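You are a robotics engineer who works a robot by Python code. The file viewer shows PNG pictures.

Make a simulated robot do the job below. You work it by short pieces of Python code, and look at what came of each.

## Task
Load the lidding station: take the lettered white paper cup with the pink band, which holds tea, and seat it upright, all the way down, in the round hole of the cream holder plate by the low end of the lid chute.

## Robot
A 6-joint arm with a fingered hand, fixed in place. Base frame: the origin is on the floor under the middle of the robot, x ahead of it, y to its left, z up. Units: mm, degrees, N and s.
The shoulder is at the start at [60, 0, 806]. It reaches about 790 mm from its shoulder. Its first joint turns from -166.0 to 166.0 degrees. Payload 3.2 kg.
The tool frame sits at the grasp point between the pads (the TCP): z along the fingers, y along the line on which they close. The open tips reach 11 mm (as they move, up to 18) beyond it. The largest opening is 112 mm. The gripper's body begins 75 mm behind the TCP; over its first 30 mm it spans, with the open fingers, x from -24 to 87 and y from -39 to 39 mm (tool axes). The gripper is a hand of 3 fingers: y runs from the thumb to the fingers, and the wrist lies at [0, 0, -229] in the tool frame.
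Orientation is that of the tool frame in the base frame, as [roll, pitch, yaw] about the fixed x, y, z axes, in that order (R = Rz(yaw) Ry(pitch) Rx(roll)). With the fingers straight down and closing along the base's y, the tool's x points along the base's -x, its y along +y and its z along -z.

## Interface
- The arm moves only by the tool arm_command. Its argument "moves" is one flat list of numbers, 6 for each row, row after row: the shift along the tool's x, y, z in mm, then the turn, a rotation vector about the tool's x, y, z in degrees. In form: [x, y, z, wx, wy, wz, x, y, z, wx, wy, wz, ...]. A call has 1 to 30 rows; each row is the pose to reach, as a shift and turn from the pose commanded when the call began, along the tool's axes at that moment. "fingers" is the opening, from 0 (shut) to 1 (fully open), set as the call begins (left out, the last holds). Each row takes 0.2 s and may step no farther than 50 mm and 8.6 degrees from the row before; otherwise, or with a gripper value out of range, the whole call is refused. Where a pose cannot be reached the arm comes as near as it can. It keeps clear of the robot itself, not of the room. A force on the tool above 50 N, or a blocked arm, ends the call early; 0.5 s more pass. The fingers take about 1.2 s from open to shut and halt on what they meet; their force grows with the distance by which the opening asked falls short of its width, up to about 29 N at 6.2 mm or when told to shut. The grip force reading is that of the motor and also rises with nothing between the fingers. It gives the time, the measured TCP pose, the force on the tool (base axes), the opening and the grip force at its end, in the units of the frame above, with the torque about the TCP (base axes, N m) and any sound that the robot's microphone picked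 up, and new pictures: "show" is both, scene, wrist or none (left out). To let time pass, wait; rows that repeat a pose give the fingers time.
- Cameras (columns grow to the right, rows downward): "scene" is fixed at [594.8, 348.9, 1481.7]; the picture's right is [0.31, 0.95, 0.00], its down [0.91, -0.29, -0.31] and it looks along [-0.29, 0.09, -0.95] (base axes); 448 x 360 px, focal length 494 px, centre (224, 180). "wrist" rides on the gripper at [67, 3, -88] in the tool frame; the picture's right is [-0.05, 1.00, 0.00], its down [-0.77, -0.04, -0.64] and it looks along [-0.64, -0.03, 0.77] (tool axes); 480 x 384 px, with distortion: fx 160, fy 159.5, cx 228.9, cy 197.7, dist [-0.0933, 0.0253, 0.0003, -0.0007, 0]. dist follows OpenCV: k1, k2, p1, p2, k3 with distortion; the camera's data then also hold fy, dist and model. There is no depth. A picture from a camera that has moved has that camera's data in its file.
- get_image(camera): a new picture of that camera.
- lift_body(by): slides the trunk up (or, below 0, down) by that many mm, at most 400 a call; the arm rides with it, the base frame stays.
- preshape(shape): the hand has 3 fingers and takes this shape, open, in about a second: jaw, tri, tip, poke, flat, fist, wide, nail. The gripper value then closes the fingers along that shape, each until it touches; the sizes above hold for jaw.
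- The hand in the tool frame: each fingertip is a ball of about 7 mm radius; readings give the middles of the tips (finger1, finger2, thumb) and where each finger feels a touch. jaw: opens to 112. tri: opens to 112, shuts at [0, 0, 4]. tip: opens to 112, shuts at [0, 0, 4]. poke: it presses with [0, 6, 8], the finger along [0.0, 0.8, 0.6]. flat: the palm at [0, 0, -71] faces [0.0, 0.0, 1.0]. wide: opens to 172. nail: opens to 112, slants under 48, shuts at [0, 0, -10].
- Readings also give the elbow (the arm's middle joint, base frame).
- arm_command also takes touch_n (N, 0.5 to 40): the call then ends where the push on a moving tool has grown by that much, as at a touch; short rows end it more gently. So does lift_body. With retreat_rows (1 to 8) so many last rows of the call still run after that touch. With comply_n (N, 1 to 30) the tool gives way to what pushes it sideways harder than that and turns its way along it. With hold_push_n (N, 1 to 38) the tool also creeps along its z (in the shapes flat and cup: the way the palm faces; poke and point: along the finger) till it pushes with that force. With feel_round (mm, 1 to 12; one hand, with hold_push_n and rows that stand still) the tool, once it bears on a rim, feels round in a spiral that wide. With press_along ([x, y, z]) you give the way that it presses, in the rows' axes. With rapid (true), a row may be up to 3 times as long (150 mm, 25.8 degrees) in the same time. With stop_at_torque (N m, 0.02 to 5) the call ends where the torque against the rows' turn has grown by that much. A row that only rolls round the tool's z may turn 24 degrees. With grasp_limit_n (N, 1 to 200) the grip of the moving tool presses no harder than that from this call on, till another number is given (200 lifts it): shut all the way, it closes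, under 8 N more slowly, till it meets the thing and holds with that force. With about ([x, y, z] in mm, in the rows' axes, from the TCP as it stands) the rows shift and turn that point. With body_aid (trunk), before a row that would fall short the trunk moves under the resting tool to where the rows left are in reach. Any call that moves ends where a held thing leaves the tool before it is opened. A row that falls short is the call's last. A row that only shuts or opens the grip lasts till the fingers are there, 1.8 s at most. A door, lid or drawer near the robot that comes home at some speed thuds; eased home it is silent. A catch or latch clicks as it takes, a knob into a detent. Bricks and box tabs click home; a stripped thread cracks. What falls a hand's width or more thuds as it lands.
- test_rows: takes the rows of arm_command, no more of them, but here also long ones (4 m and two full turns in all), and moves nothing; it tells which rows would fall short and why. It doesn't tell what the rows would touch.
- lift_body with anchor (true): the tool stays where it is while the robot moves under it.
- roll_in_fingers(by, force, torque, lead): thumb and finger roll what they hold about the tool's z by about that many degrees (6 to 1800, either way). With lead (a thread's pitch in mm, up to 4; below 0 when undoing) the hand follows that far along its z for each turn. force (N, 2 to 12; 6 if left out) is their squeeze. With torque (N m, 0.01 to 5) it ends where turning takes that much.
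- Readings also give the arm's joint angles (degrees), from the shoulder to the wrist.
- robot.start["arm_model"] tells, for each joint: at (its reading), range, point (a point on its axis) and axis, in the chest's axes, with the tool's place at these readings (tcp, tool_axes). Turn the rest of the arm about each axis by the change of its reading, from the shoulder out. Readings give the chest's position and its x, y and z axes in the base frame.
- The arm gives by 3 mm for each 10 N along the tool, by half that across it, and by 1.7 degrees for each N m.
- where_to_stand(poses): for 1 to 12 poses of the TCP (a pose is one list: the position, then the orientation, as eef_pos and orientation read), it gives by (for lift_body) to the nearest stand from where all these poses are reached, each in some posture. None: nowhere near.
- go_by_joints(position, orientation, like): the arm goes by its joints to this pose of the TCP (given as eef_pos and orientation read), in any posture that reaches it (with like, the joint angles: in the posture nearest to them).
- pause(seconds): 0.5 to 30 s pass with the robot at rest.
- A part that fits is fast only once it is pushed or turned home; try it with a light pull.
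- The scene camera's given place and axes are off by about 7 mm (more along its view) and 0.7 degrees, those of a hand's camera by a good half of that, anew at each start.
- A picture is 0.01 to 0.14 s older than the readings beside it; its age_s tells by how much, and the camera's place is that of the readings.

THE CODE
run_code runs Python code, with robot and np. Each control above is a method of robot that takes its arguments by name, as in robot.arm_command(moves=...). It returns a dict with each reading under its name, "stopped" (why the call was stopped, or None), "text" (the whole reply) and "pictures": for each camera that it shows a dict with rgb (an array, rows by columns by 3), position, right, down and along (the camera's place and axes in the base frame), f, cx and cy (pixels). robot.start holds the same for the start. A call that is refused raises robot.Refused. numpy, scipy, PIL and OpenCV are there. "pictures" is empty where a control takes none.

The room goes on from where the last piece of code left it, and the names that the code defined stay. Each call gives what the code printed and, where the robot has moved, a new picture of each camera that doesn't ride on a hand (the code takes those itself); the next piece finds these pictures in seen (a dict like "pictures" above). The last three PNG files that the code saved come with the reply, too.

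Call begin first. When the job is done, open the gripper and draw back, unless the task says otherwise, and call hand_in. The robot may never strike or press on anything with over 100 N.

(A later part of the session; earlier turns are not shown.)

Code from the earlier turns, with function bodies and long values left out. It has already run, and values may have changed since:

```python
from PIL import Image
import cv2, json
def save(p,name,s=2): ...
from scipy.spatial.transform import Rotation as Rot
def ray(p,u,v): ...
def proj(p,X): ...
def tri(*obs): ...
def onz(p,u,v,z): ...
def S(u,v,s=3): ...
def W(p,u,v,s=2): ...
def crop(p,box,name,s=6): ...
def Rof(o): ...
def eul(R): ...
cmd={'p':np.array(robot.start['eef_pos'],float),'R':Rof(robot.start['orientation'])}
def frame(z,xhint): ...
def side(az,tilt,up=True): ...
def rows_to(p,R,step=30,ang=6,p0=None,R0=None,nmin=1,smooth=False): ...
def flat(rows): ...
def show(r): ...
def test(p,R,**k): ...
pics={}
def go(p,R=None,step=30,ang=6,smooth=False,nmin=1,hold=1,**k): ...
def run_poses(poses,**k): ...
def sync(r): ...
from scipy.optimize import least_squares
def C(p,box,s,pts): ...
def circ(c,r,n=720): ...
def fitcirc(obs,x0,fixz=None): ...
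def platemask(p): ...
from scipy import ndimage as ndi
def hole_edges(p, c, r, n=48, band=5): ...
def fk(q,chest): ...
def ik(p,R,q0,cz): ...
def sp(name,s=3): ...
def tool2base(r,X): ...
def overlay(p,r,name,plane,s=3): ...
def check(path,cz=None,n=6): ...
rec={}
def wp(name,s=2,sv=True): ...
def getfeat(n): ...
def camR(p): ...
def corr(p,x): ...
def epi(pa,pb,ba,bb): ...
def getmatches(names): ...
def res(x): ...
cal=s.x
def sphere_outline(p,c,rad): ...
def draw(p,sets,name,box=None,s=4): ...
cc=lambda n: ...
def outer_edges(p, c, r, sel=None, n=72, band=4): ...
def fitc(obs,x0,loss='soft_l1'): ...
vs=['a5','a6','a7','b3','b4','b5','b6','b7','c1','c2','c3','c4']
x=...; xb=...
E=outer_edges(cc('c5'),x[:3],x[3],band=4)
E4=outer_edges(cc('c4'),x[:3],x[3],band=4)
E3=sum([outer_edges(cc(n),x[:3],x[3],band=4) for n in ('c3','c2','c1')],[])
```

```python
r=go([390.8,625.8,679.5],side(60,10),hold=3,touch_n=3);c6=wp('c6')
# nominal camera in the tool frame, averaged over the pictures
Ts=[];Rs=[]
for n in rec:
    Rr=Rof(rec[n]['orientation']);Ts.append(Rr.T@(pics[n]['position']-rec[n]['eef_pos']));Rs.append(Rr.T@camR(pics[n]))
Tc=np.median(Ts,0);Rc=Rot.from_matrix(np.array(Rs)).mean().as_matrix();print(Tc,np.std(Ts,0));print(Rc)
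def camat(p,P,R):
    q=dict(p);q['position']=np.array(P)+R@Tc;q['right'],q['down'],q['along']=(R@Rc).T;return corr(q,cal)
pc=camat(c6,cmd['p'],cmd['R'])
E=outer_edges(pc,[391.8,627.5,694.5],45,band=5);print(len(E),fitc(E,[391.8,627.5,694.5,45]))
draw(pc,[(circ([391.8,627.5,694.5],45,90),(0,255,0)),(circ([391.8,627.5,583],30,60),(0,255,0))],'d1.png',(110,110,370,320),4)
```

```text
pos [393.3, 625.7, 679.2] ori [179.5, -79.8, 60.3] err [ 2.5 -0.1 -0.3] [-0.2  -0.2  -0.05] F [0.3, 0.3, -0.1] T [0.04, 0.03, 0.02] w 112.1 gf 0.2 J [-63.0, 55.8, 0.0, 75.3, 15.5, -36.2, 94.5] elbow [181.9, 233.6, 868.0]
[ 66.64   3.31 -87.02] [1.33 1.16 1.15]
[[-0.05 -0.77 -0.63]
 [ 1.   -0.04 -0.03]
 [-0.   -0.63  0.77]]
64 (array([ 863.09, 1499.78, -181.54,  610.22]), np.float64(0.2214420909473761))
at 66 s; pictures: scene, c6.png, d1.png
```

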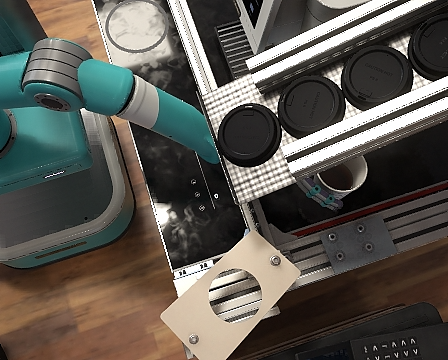

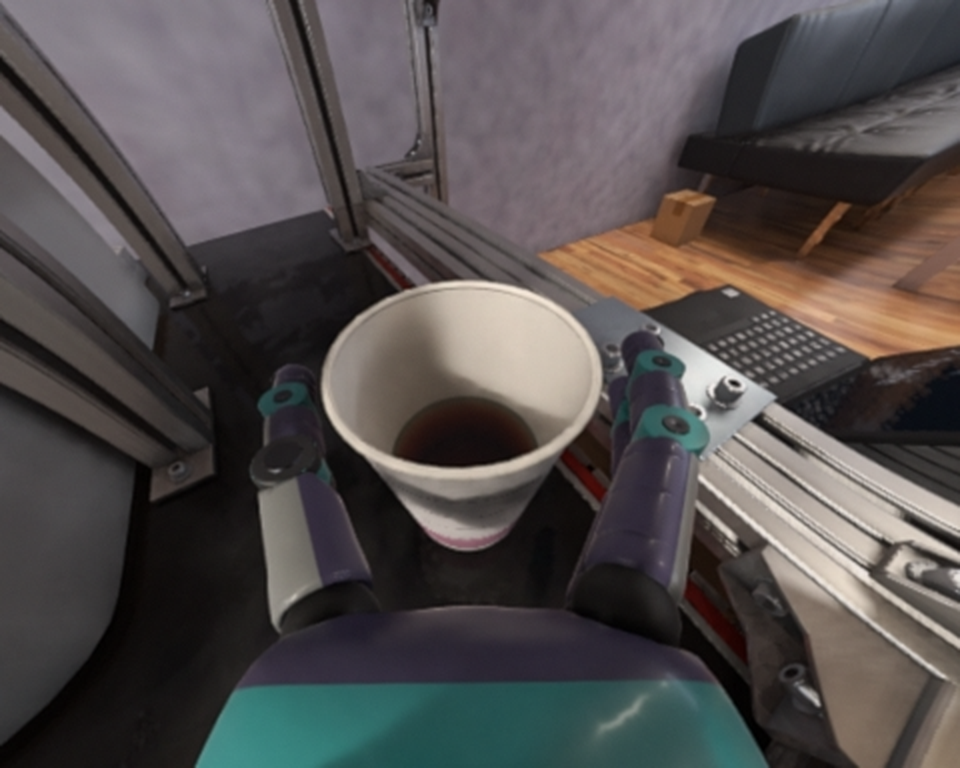

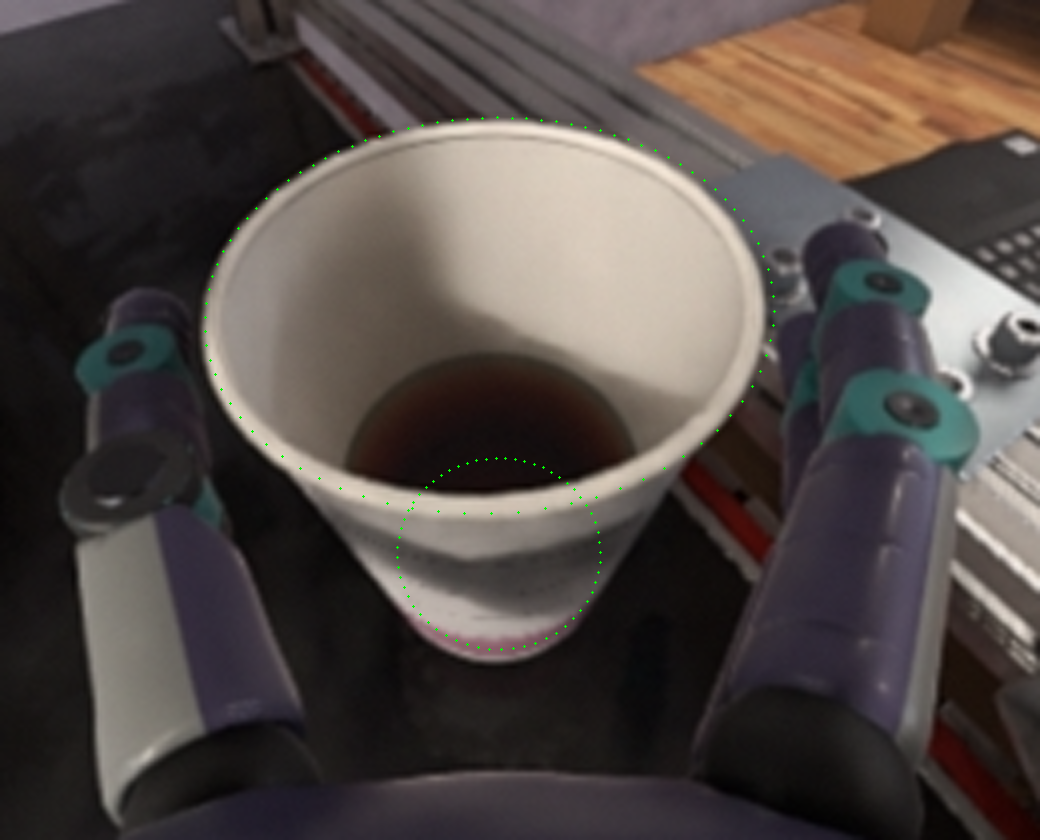

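```python
r=go([390.2,625.8,679.0],hold=1,fingers=0.88)
r0=robot.pause(seconds=1.0);print('empty',r0['wrist_force'],r0['ft_torque'])
r=go(cmd['p'],hold=6,fingers=0.0,grasp_limit_n=6)
print(r['text']);c7=wp('c7')
```

```text
pos [391.2, 624.7, 679.2] ori [179.4, -80.1, 60.3] err [ 1.  -1.1  0.2] [-0.3   0.1  -0.05] F [-0.5, -0.9, -0.1] T [0.01, -0.01, 0.01] w 95.9 gf 0.1 J [-63.1, 55.6, 0.0, 75.7, 15.7, -36.5, 94.5] elbow [177.3, 230.5, 862.8]
empty [0.5, 1.4, -0.4] [-0.01, 0.03, -0.03]
pos [391.3, 624.7, 679.1] ori [179.5, -80.1, 60.3] err [ 1.1 -1.1  0.1] [-0.2   0.1  -0.05] F [-1.3, -0.1, 0.0] T [0.01, 0.01, -0.02] w 70.0 gf 5.8 J [-63.1, 55.6, 0.0, 75.7, 15.7, -36.5, 94.5] elbow [177.3, 230.5, 862.8]
clock: 70.9
eef_pos: [391.3, 624.7, 679.1]
orientation: [179.5, -80.1, 60.3]
wrist_force: [-1.3, -0.1, 0.0]
mean force: [0.35, 0.02, 0.08]
ft_torque: [0.01, 0.01, -0.02]
grip_width: 70.0
grip_force: 5.8
shape: jaw
fingertips: [[9.5, 41.0, 3.8], [-10.6, 39.6, 4.5], [0.6, -44.7, 3.8]]
touch: [[10.2, 36.9, 3.4], [-8.6, 36.1, 2.6], [0.1, -40.1, 1.4]]
joint angles: [-63.1, 55.6, 0.0, 75.7, 15.7, -36.5, 94.5]
elbow: [177.3, 230.5, 862.8]
joints allow a turn about the tool's z of: [70.0, -260.0]
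trunk travel left (down, up): [-209.0, 381.0]
chest position: [-0.4, -0.2, 725.7]
chest axes: [[1.0, 0.0, 0.0], [0.0, 1.0, -0.0002], [0.0, 0.0002, 1.0]]
at 71 s; pictures: scene, c7.png
```

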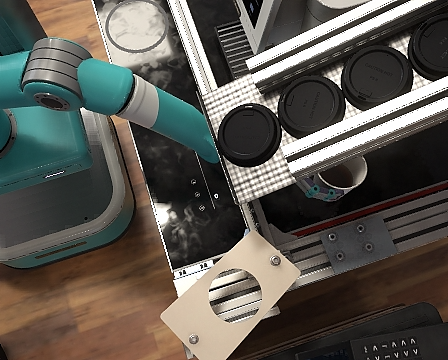

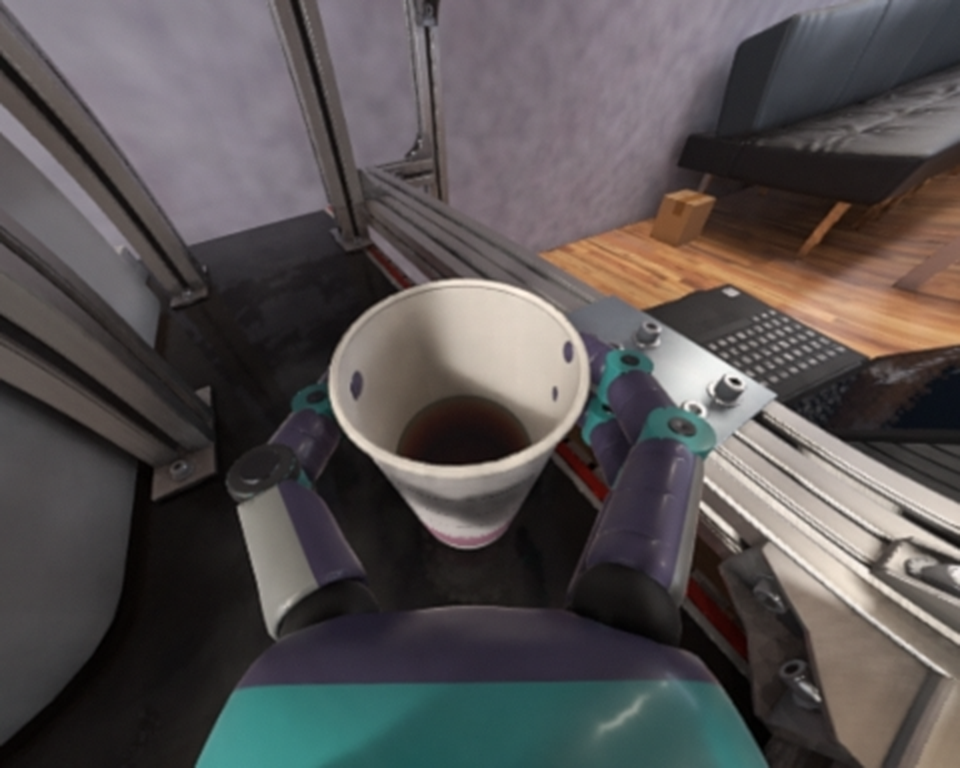

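```python
r=go(cmd['p'],hold=6,grasp_limit_n=3.5)
print(r['fingertips'],r.get('touch'),r.get('mean force'));c8=wp('c8')
```

```text
pos [391.3, 624.7, 679.1] ori [179.4, -80.1, 60.3] err [ 1.1 -1.1  0.1] [-0.3   0.1  -0.05] F [0.1, 0.4, 0.7] T [-0.01, 0.04, -0.01] w 69.3 gf 3.5 J [-63.1, 55.6, 0.0, 75.7, 15.7, -36.5, 94.5] elbow [177.3, 230.5, 862.8]
[[9.5, 41.0, 3.8], [-10.6, 39.6, 4.5], [0.6, -44.7, 3.8]] [[9.8, 35.6, 2.4], [-9.0, 35.5, 4.0], [0.1, -39.9, 1.1]] [0.61, -0.03, 0.25]
at 72 s; pictures: scene, c8.png
```

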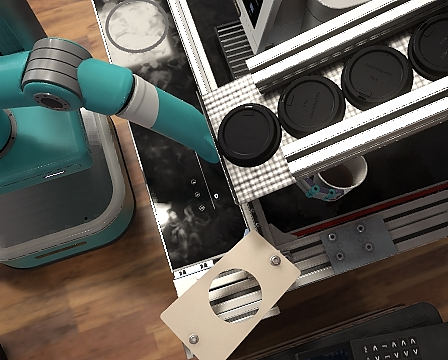

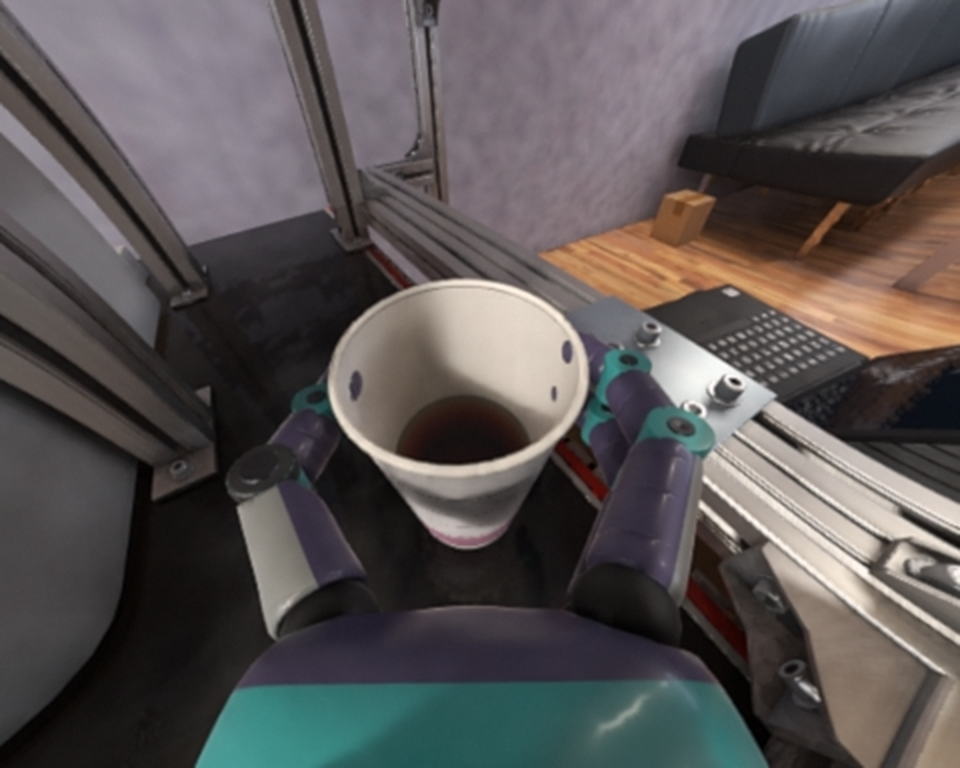

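```python
for i in range(2):
    r=robot.pause(seconds=1.0);print(r['grip_width'],r['grip_force'],r['wrist_force'],r.get('mean force'),r.get('touch'))
print(r['text'])
```

```text
69.3 3.2 [0.6, -0.8, -0.2] [0.55, -0.11, 0.26] [[10.2, 35.7, 3.1], [-9.3, 34.6, 3.6], [-0.3, -39.6, 1.5]]
69.3 3.4 [1.3, 0.2, 0.4] [0.44, -0.21, 0.03] [[9.9, 37.4, 2.7], [-8.7, 36.1, 4.0], [0.8, -40.2, 1.1]]
clock: 74.4
eef_pos: [391.3, 624.7, 679.1]
orientation: [179.4, -80.0, 60.4]
wrist_force: [1.3, 0.2, 0.4]
mean force: [0.44, -0.21, 0.03]
ft_torque: [0.04, 0.0, 0.0]
grip_width: 69.3
grip_force: 3.4
shape: jaw
fingertips: [[9.5, 41.0, 3.8], [-10.6, 39.6, 4.5], [0.6, -44.7, 3.8]]
touch: [[9.9, 37.4, 2.7], [-8.7, 36.1, 4.0], [0.8, -40.2, 1.1]]
joint angles: [-63.1, 55.6, 0.0, 75.7, 15.7, -36.5, 94.5]
elbow: [177.3, 230.5, 862.8]
trunk travel left (down, up): [-209.0, 381.0]
chest position: [-0.4, -0.2, 725.7]
chest axes: [[1.0, 0.0, 0.0], [0.0, 1.0, -0.0002], [0.0, 0.0002, 1.0]]
at 74 s; pictures: scene
```

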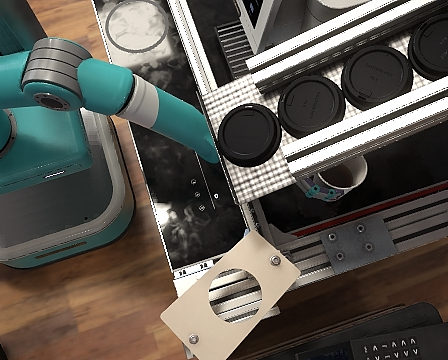

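```python
r=go(cmd['p']+[0,0,14],step=3,smooth=True,hold=4)
print(r.get('touch'),r.get('mean force'));c9=wp('c9')
r=robot.pause(seconds=1.5);print(r['grip_width'],r['grip_force'],r.get('mean force'),r.get('touch'));c10=wp('c10')
```

```text
pos [388.8, 627.5, 692.4] ori [179.4, -80.1, 60.4] err [-1.4  1.7 -0.6] [-0.21  0.1  -0.07] F [0.5, -0.1, -1.9] T [0.02, 0.0, 0.03] w 69.3 gf 3.3 J [-63.5, 54.3, 0.0, 75.0, 16.2, -34.3, 92.8] elbow [174.6, 233.9, 870.6]
[[9.1, 36.7, 3.5], [-9.0, 35.6, 4.8], [-1.0, -41.4, 0.7]] [-0.06, -0.04, -1.64]
69.3 3.7 [0.02, 0.17, -1.74] [[9.5, 35.9, 3.4], [-8.2, 35.1, 3.9], [0.6, -41.0, 0.9]]
at 78 s; pictures: scene, c9.png, c10.png
```

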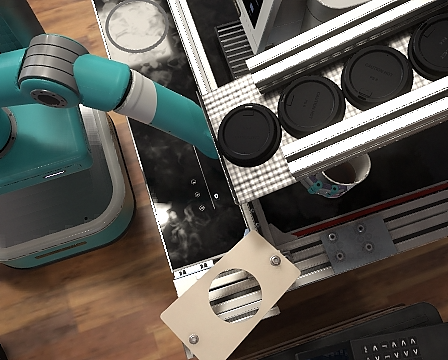

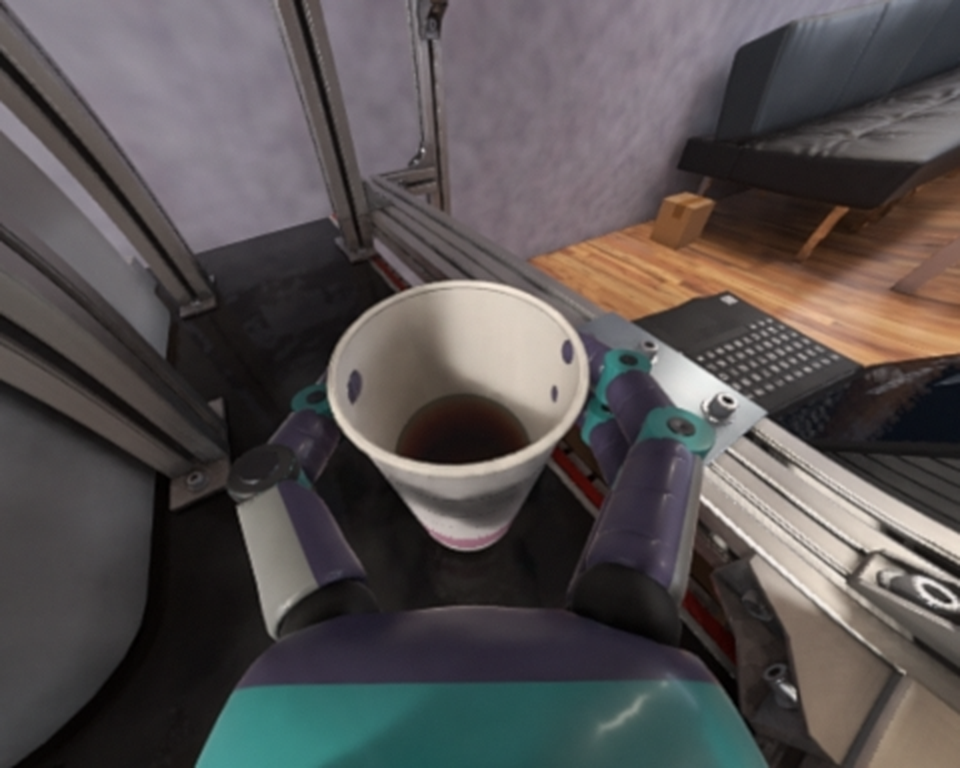

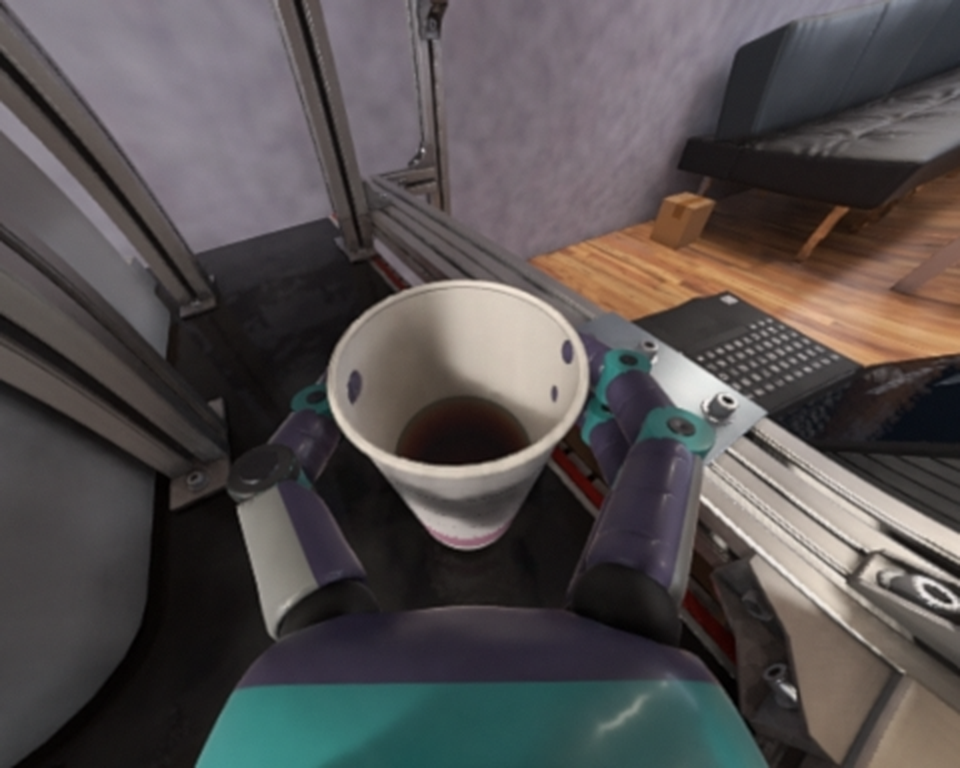

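```python
check([([267,533,694],side(60,10)),([267,533,744],side(60,10)),([267,425,744],side(60,10))])
r=go([267,533,694],step=10,smooth=True,hold=3,touch_n=4)
print(r.get('touch'),r.get('mean force'));e1=wp('e1')
```

```text
[267. 533. 694.] min [-74.46  35.19   0.    83.85  18.44 -61.86  94.21   0.  ] max [-64.67  50.06   0.   116.6   34.65 -39.64  98.16   0.  ]
[267. 533. 744.] min [-74.46  27.64   0.   115.37  34.18 -60.26  91.33   0.  ] max [-74.46  33.86   0.   116.52  34.49 -51.94  97.12   0.  ]
[267. 425. 744.] min [-73.63  14.13   0.   119.83  26.74 -63.87  93.6    0.  ] max [-67.78  25.29   0.   140.11  33.02 -54.11 103.16   0.  ]
pos [267.6, 534.5, 694.8] ori [179.4, -80.1, 60.4] err [0.6 1.5 0.8] [-0.21  0.1  -0.07] F [-0.5, -0.2, -2.8] T [0.01, 0.02, -0.03] w 69.3 gf 3.6 J [-74.5, 35.4, 0.0, 116.4, 35.0, -61.9, 97.9] elbow [111.0, 189.5, 947.2]
[[11.1, 36.4, 3.1], [-9.0, 34.6, 3.0], [-0.1, -40.4, 1.2]] [-0.16, -0.09, -1.98]
at 87 s; pictures: scene, e1.png
```

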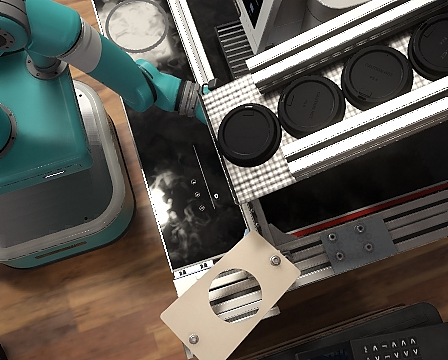

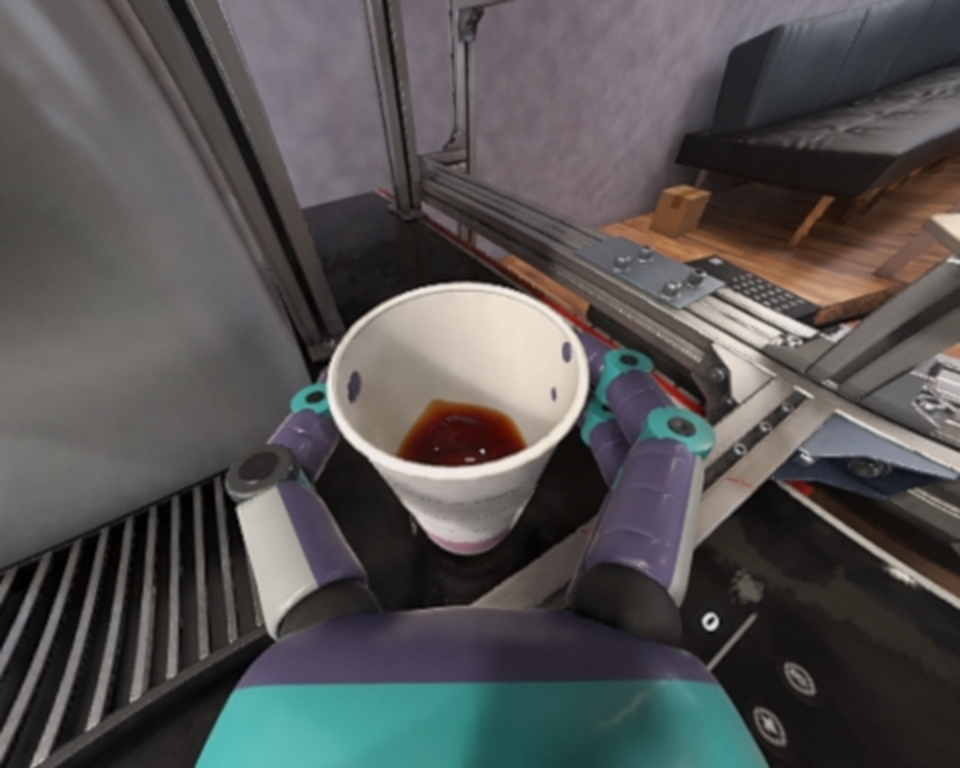

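```python
crop(e1,(160,130,310,300),'d1.png',6)
r=robot.pause(seconds=2);print(r['text']);e2=wp('e2',sv=False)
crop(e2,(160,130,310,300),'d2.png',6)
```

```text
clock: 93.5
eef_pos: [267.6, 534.5, 694.8]
orientation: [179.4, -80.1, 60.4]
wrist_force: [0.0, -0.6, -2.8]
mean force: [0.05, 0.05, -1.71]
ft_torque: [-0.01, 0.01, -0.03]
grip_width: 69.3
grip_force: 3.7
shape: jaw
fingertips: [[9.5, 41.0, 3.8], [-10.6, 39.6, 4.5], [-0.4, -45.9, 3.3]]
touch: [[11.0, 36.7, 3.0], [-8.0, 34.9, 3.3], [1.0, -40.1, 0.9]]
joint angles: [-74.5, 35.5, 0.0, 116.4, 35.0, -61.9, 97.9]
elbow: [111.0, 189.5, 947.2]
trunk travel left (down, up): [-209.0, 381.0]
chest position: [-0.4, -0.2, 725.7]
chest axes: [[1.0, 0.0, 0.0], [0.0, 1.0, -0.0003], [0.0, 0.0003, 1.0]]
at 94 s; pictures: scene, d1.png, d2.png
```

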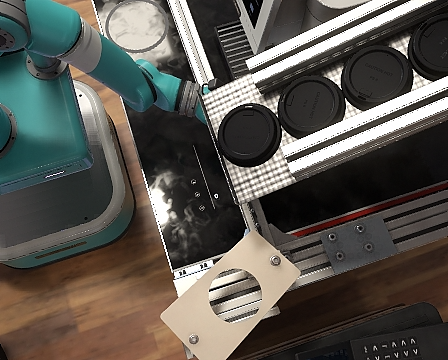

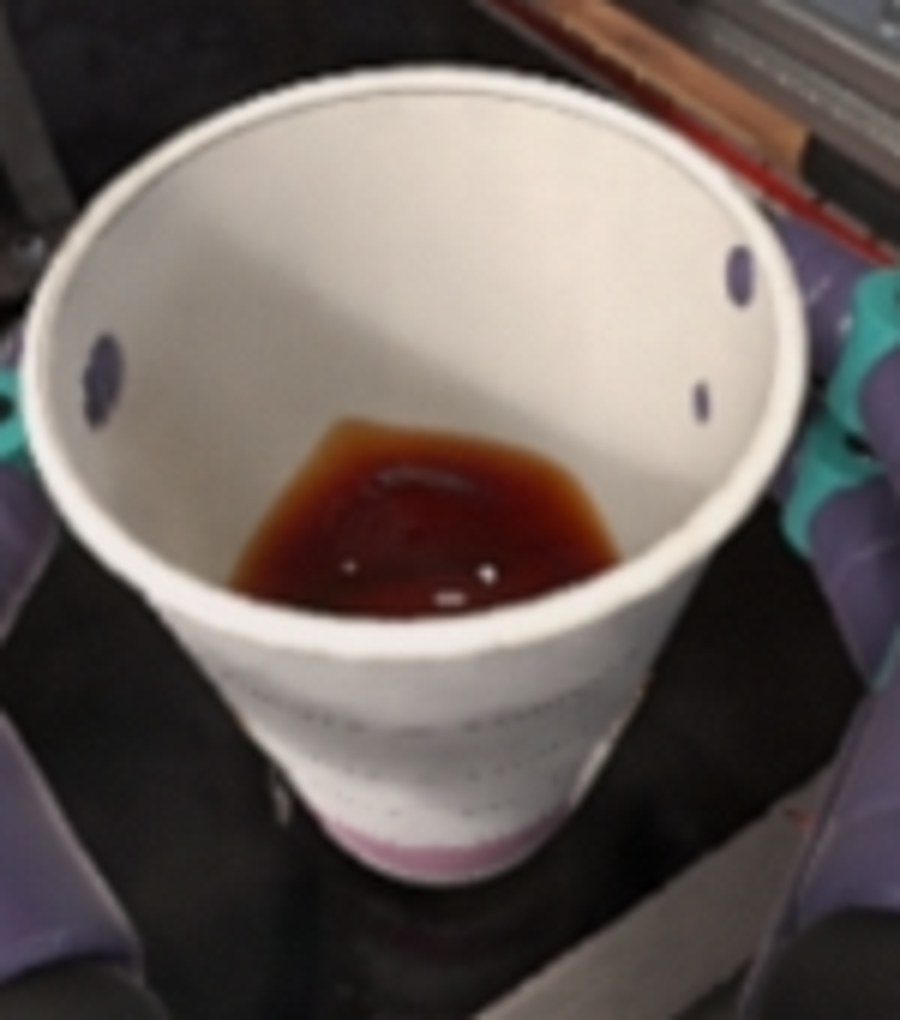

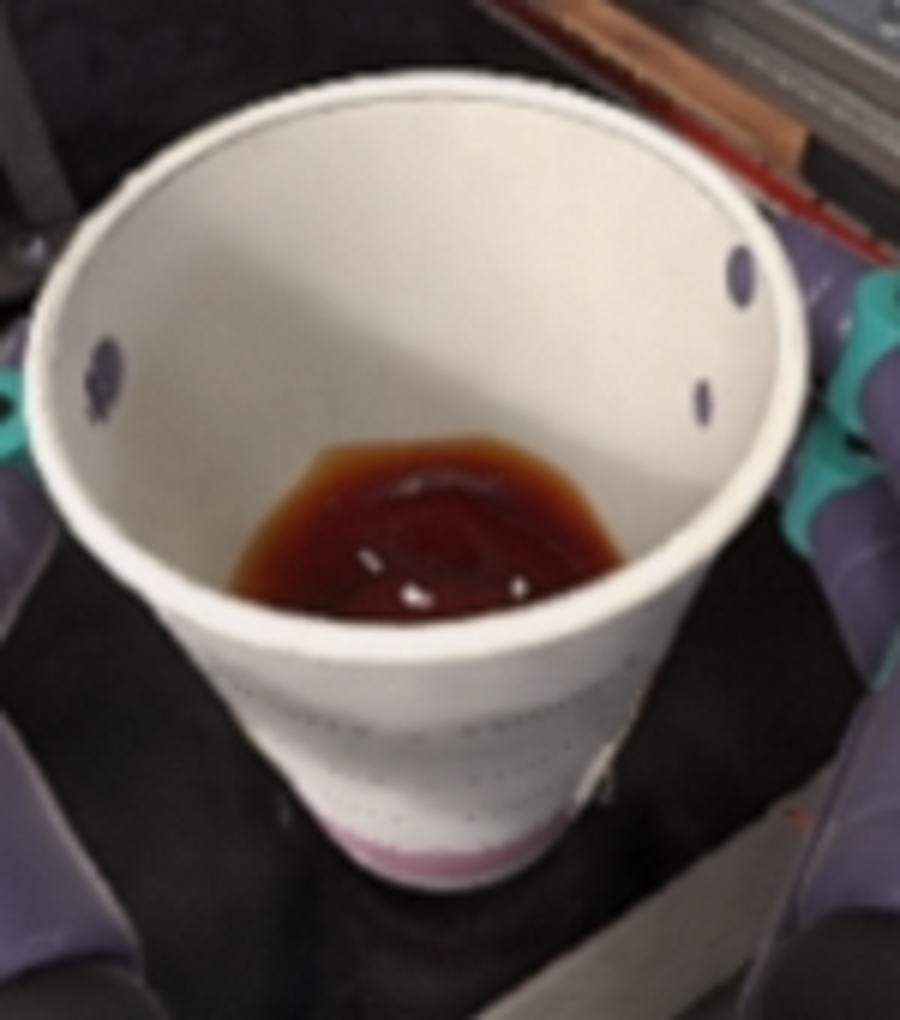

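```python
r=go([267,533,746],step=8,smooth=True,hold=0,touch_n=4)
if not r['stopped']:
    e3=wp('e3')
    r=go([267,425,746],step=10,smooth=True,hold=2,touch_n=4)
print(r.get('touch'),r.get('mean force'));e4=wp('e4')
```

```text
pos [267.8, 533.0, 746.6] ori [179.5, -79.9, 60.3] err [0.8 0.  0.6] [-0.2  -0.1  -0.05] F [-0.2, 0.4, -1.1] T [-0.05, -0.02, 0.03] w 69.3 gf 3.2 J [-74.6, 27.4, 0.0, 115.5, 34.8, -51.9, 90.8] elbow [103.0, 156.8, 973.5]
pos [267.1, 424.1, 747.3] ori [179.5, -79.9, 60.3] err [ 0.1 -0.9  1.3] [-0.2  -0.1  -0.05] F [-0.2, -0.7, -1.6] T [-0.04, 0.0, -0.01] w 69.3 gf 3.5 J [-67.8, 13.6, 0.0, 140.2, 26.9, -63.4, 102.7] elbow [99.9, 94.0, 1007.4]
[[11.4, 37.2, 3.2], [-9.7, 35.1, 3.6], [1.7, -40.2, -0.6]] [-0.17, -0.11, -1.3]
at 109 s; pictures: scene, e3.png, e4.png
```

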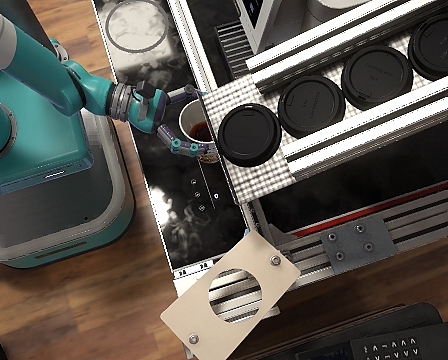

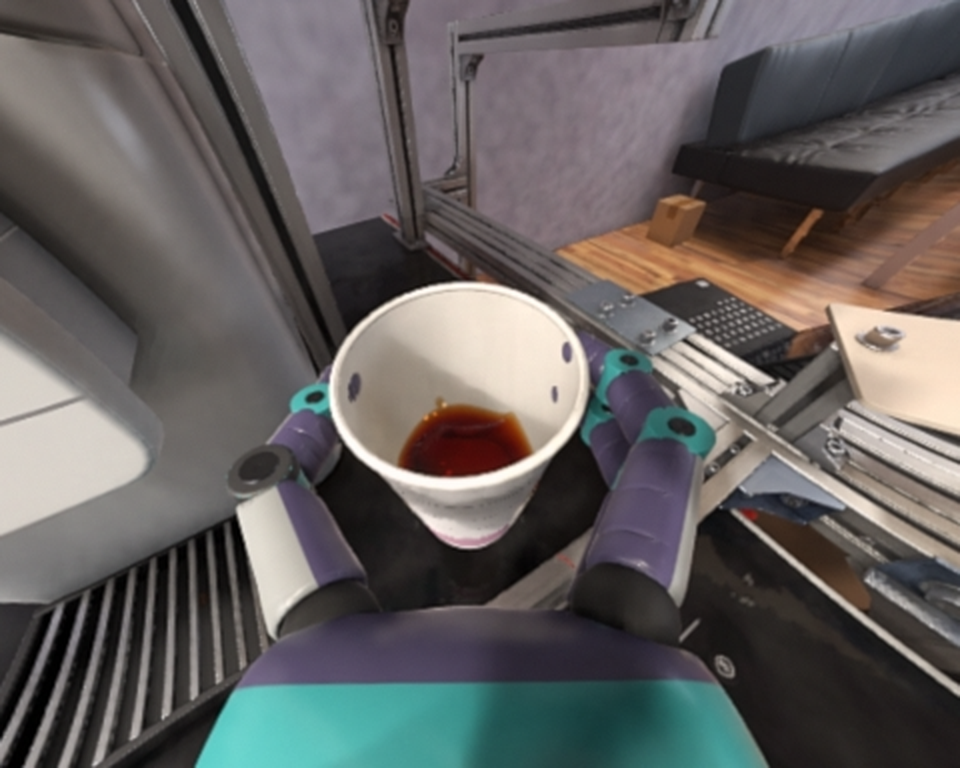

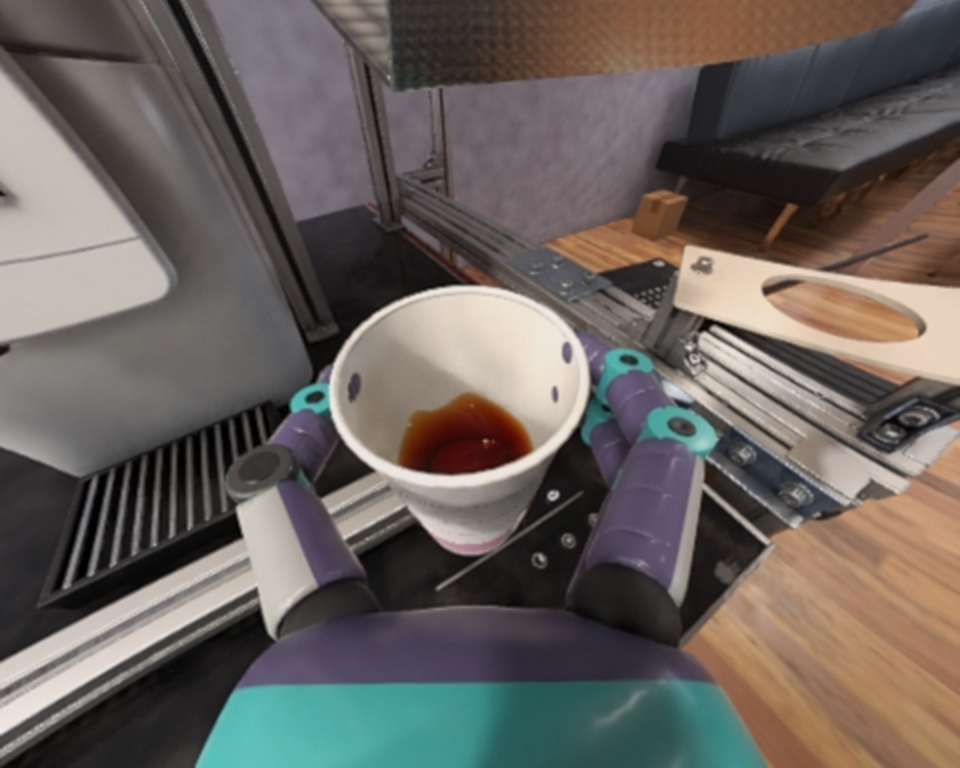

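```python
from scipy.interpolate import CubicSpline
def spline_go(wps,n=29,**k):
    W_=np.array(wps,float);s=np.r_[0,np.cumsum(np.linalg.norm(np.diff(W_[:,:3],axis=0),axis=1))]
    cs=CubicSpline(s/s[-1],W_,bc_type='natural');u=np.arange(1,n+1)/n;t=(1-np.cos(np.pi*u))/2
    poses=[(cs(x)[:3],side(cs(x)[3],10)) for x in t];poses.append(poses[-1])
    return run_poses(poses,**k)
r=spline_go([[*cmd['p'],60],[332,374,762,60],[385,335,828,60]])
print(r.get('touch'));e5=wp('e5')
r=spline_go([[*cmd['p'],60],[490,328,830,53],[539,383,828,50]])
print(r.get('touch'));e6=wp('e6')
```

```text
pos [385.3, 336.7, 828.1] ori [179.5, -79.9, 60.2] err [0.3 1.7 0.1] [-0.3  -0.1  -0.04] F [0.2, -0.2, -1.7] T [0.01, -0.01, 0.02] w 69.3 gf 3.3 J [-33.8, 1.3, 0.0, 131.7, -29.9, -46.5, 131.9] elbow [95.1, 22.5, 1019.1]
[[12.3, 36.8, 2.5], [-10.5, 35.2, 3.7], [1.6, -40.1, -0.9]]
pos [538.3, 382.9, 829.9] ori [179.9, -79.8, 50.0] err [-0.7 -0.1  1.9] [-0.1 -0.2 -0. ] F [-0.5, -0.5, -0.9] T [0.0, 0.03, -0.03] w 69.4 gf 3.4 J [-32.2, 25.0, 0.0, 97.3, -32.3, -32.1, 132.1] elbow [190.5, 84.1, 981.2]
[[12.0, 37.2, 3.0], [-10.4, 34.9, 3.9], [0.3, -40.2, 0.4]]
at 127 s; pictures: scene, e5.png, e6.png
```

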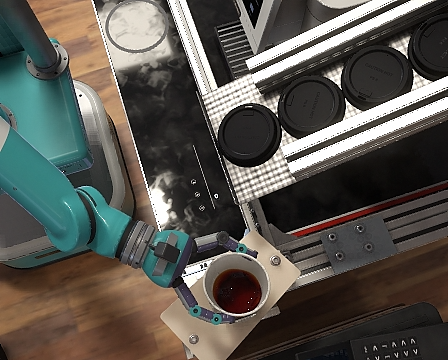

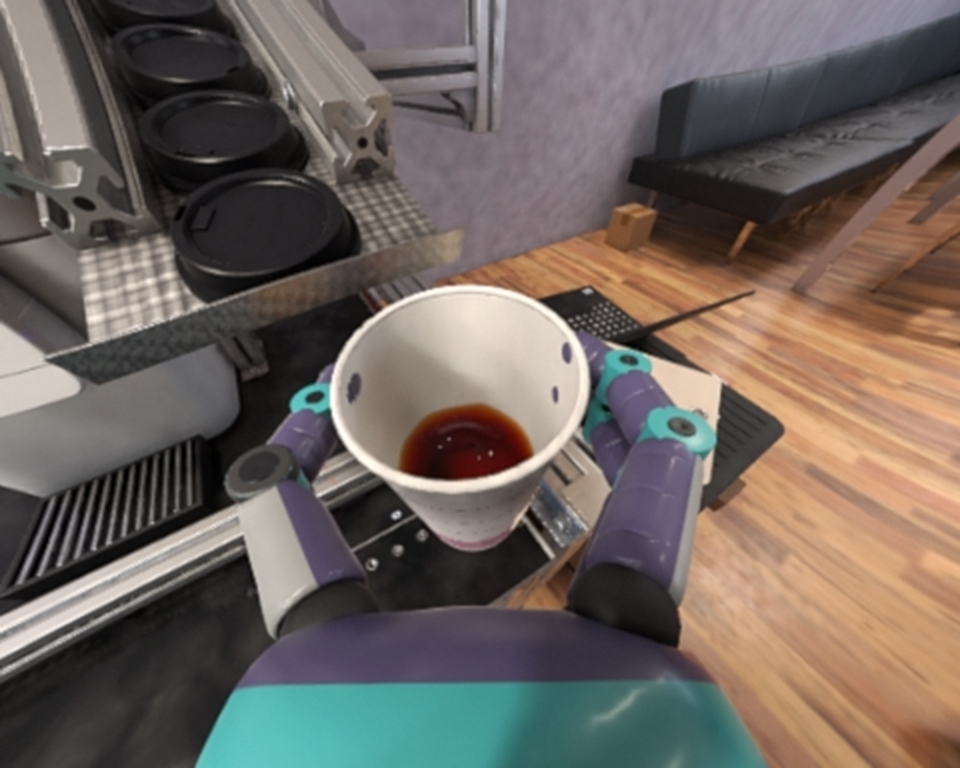

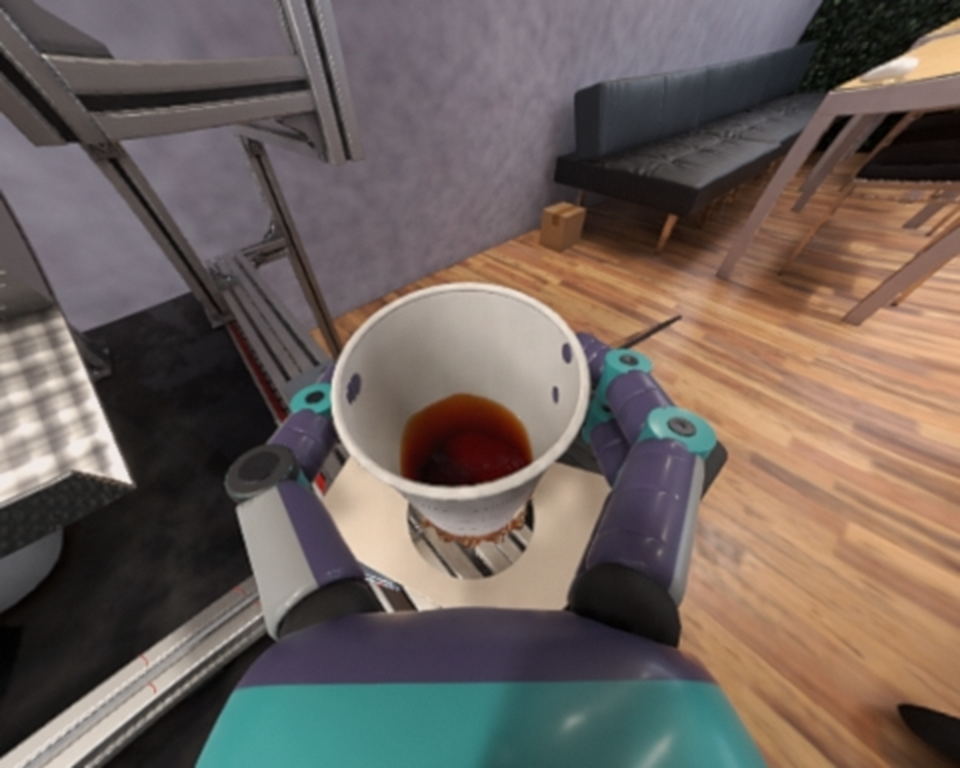

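```python
r=robot.pause(seconds=1.0);print(r.get('mean force'),r['grip_width'],r.get('touch'),r.get('sound'))
ims=[e6]+[wp('f%d'%i,sv=False) for i in range(5)]
big=np.concatenate([np.concatenate([cv2.resize(p['rgb'][130:300,160:310],None,fx=3,fy=3,interpolation=cv2.INTER_CUBIC) for p in ims[k:k+3]],1) for k in (0,3)],0)
Image.fromarray(big).save('d1.png')
s_=robot.get_image(camera='scene')['pictures']['scene'];crop(s_,(150,210,310,350),'d2.png',6)
```

```text
[0.04, 0.23, -1.57] 69.4 [[11.4, 37.2, 3.0], [-9.4, 35.1, 4.5], [1.5, -39.9, 0.1]] None
at 136 s; pictures: scene, d1.png, d2.png
```

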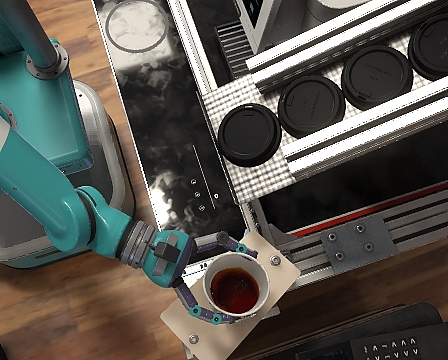

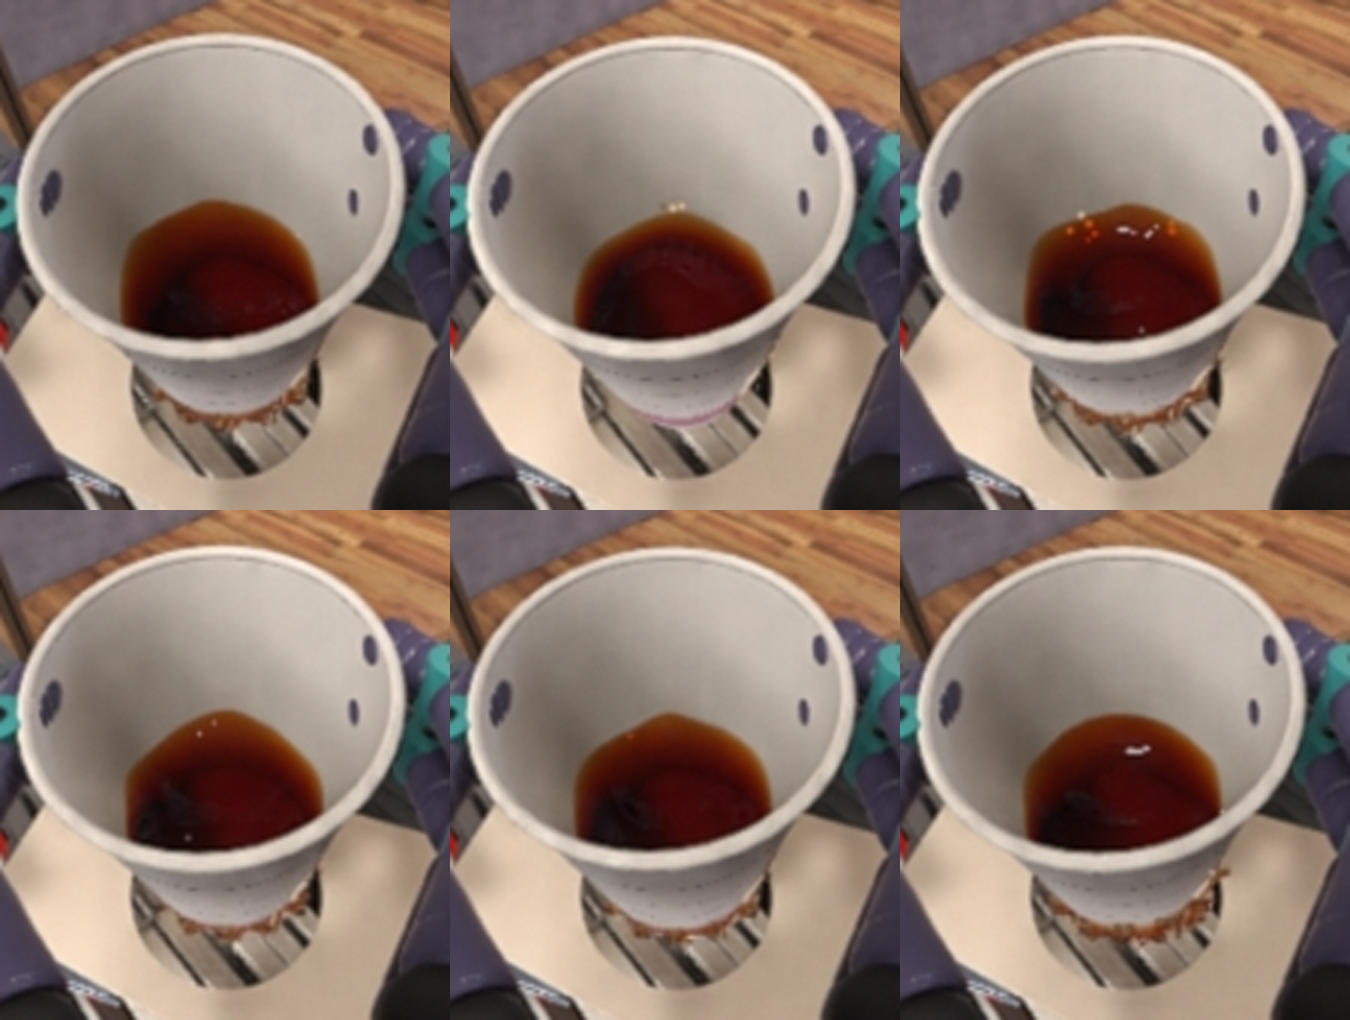

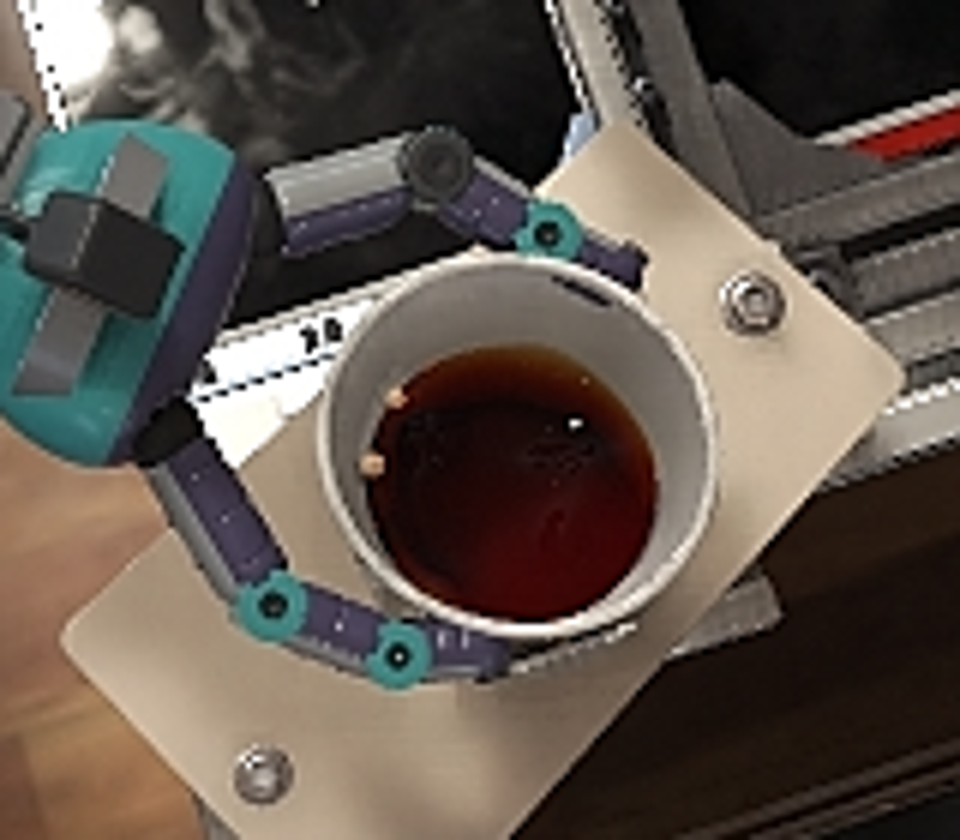

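```python
def cup_pose(p,vfar,vnear,vbase):
    # 2D fit in the vertical plane of the hand: returns rim centre (forward, up from the TCP) and tilt (top toward the hand positive)
    R=side(0,10);pc=camat(p,[0,0,0],R)
    def res(x):
        c=np.array([x[0],0,x[1]]);th=np.radians(x[2]);f=np.array([np.cos(th),0,np.sin(th)]);u=np.array([-np.sin(th),0,np.cos(th)])
        q=proj(pc,np.array([c+46*f,c-45*f-2*u,c-112*u-30*f]))[:,1]
        return q-[vfar,vnear,vbase]
    return least_squares(res,[2,15,0]).x
print('at grasp',cup_pose(c8,139.3,238,274))
print('e4',cup_pose(c8,142.3,243.5,277.5))
print('now',cup_pose(c8,141.5,249.5,272))
print('now',cup_pose(c8,141.5,250,270))
```

```text
at grasp [ 2.41 15.1  -1.38]
e4 [-0.07 14.05 -1.85]
now [-1.1  12.22  2.12]
now [-0.63 11.1   3.2 ]
at 136 s; pictures: none, as the robot has not moved
```

```python
r=go([540.7,383.3,765],side(50,13),step=6,smooth=True,hold=2)
print(r.get('touch'),r.get('mean force'));g1=wp('g1',sv=False);crop(g1,(130,120,340,310),'d1.png',5)
s_=robot.get_image(camera='scene')['pictures']['scene'];crop(s_,(150,210,310,350),'d2.png',6)
```

```text
pos [540.3, 381.7, 765.7] ori [179.7, -77.2, 50.3] err [-0.4 -1.6  0.7] [-0.01  0.2  -0.07] F [-0.2, 0.0, -1.9] T [0.0, 0.01, 0.01] w 69.4 gf 4.1 J [-32.1, 30.6, 0.0, 100.8, -24.2, -37.8, 125.1] elbow [211.4, 96.0, 965.6]
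[[12.1, 36.9, 2.1], [-10.7, 35.5, 4.1], [1.5, -40.3, -0.1]] [0.15, 0.15, -1.86]
at 146 s; pictures: scene, d1.png, d2.png
```

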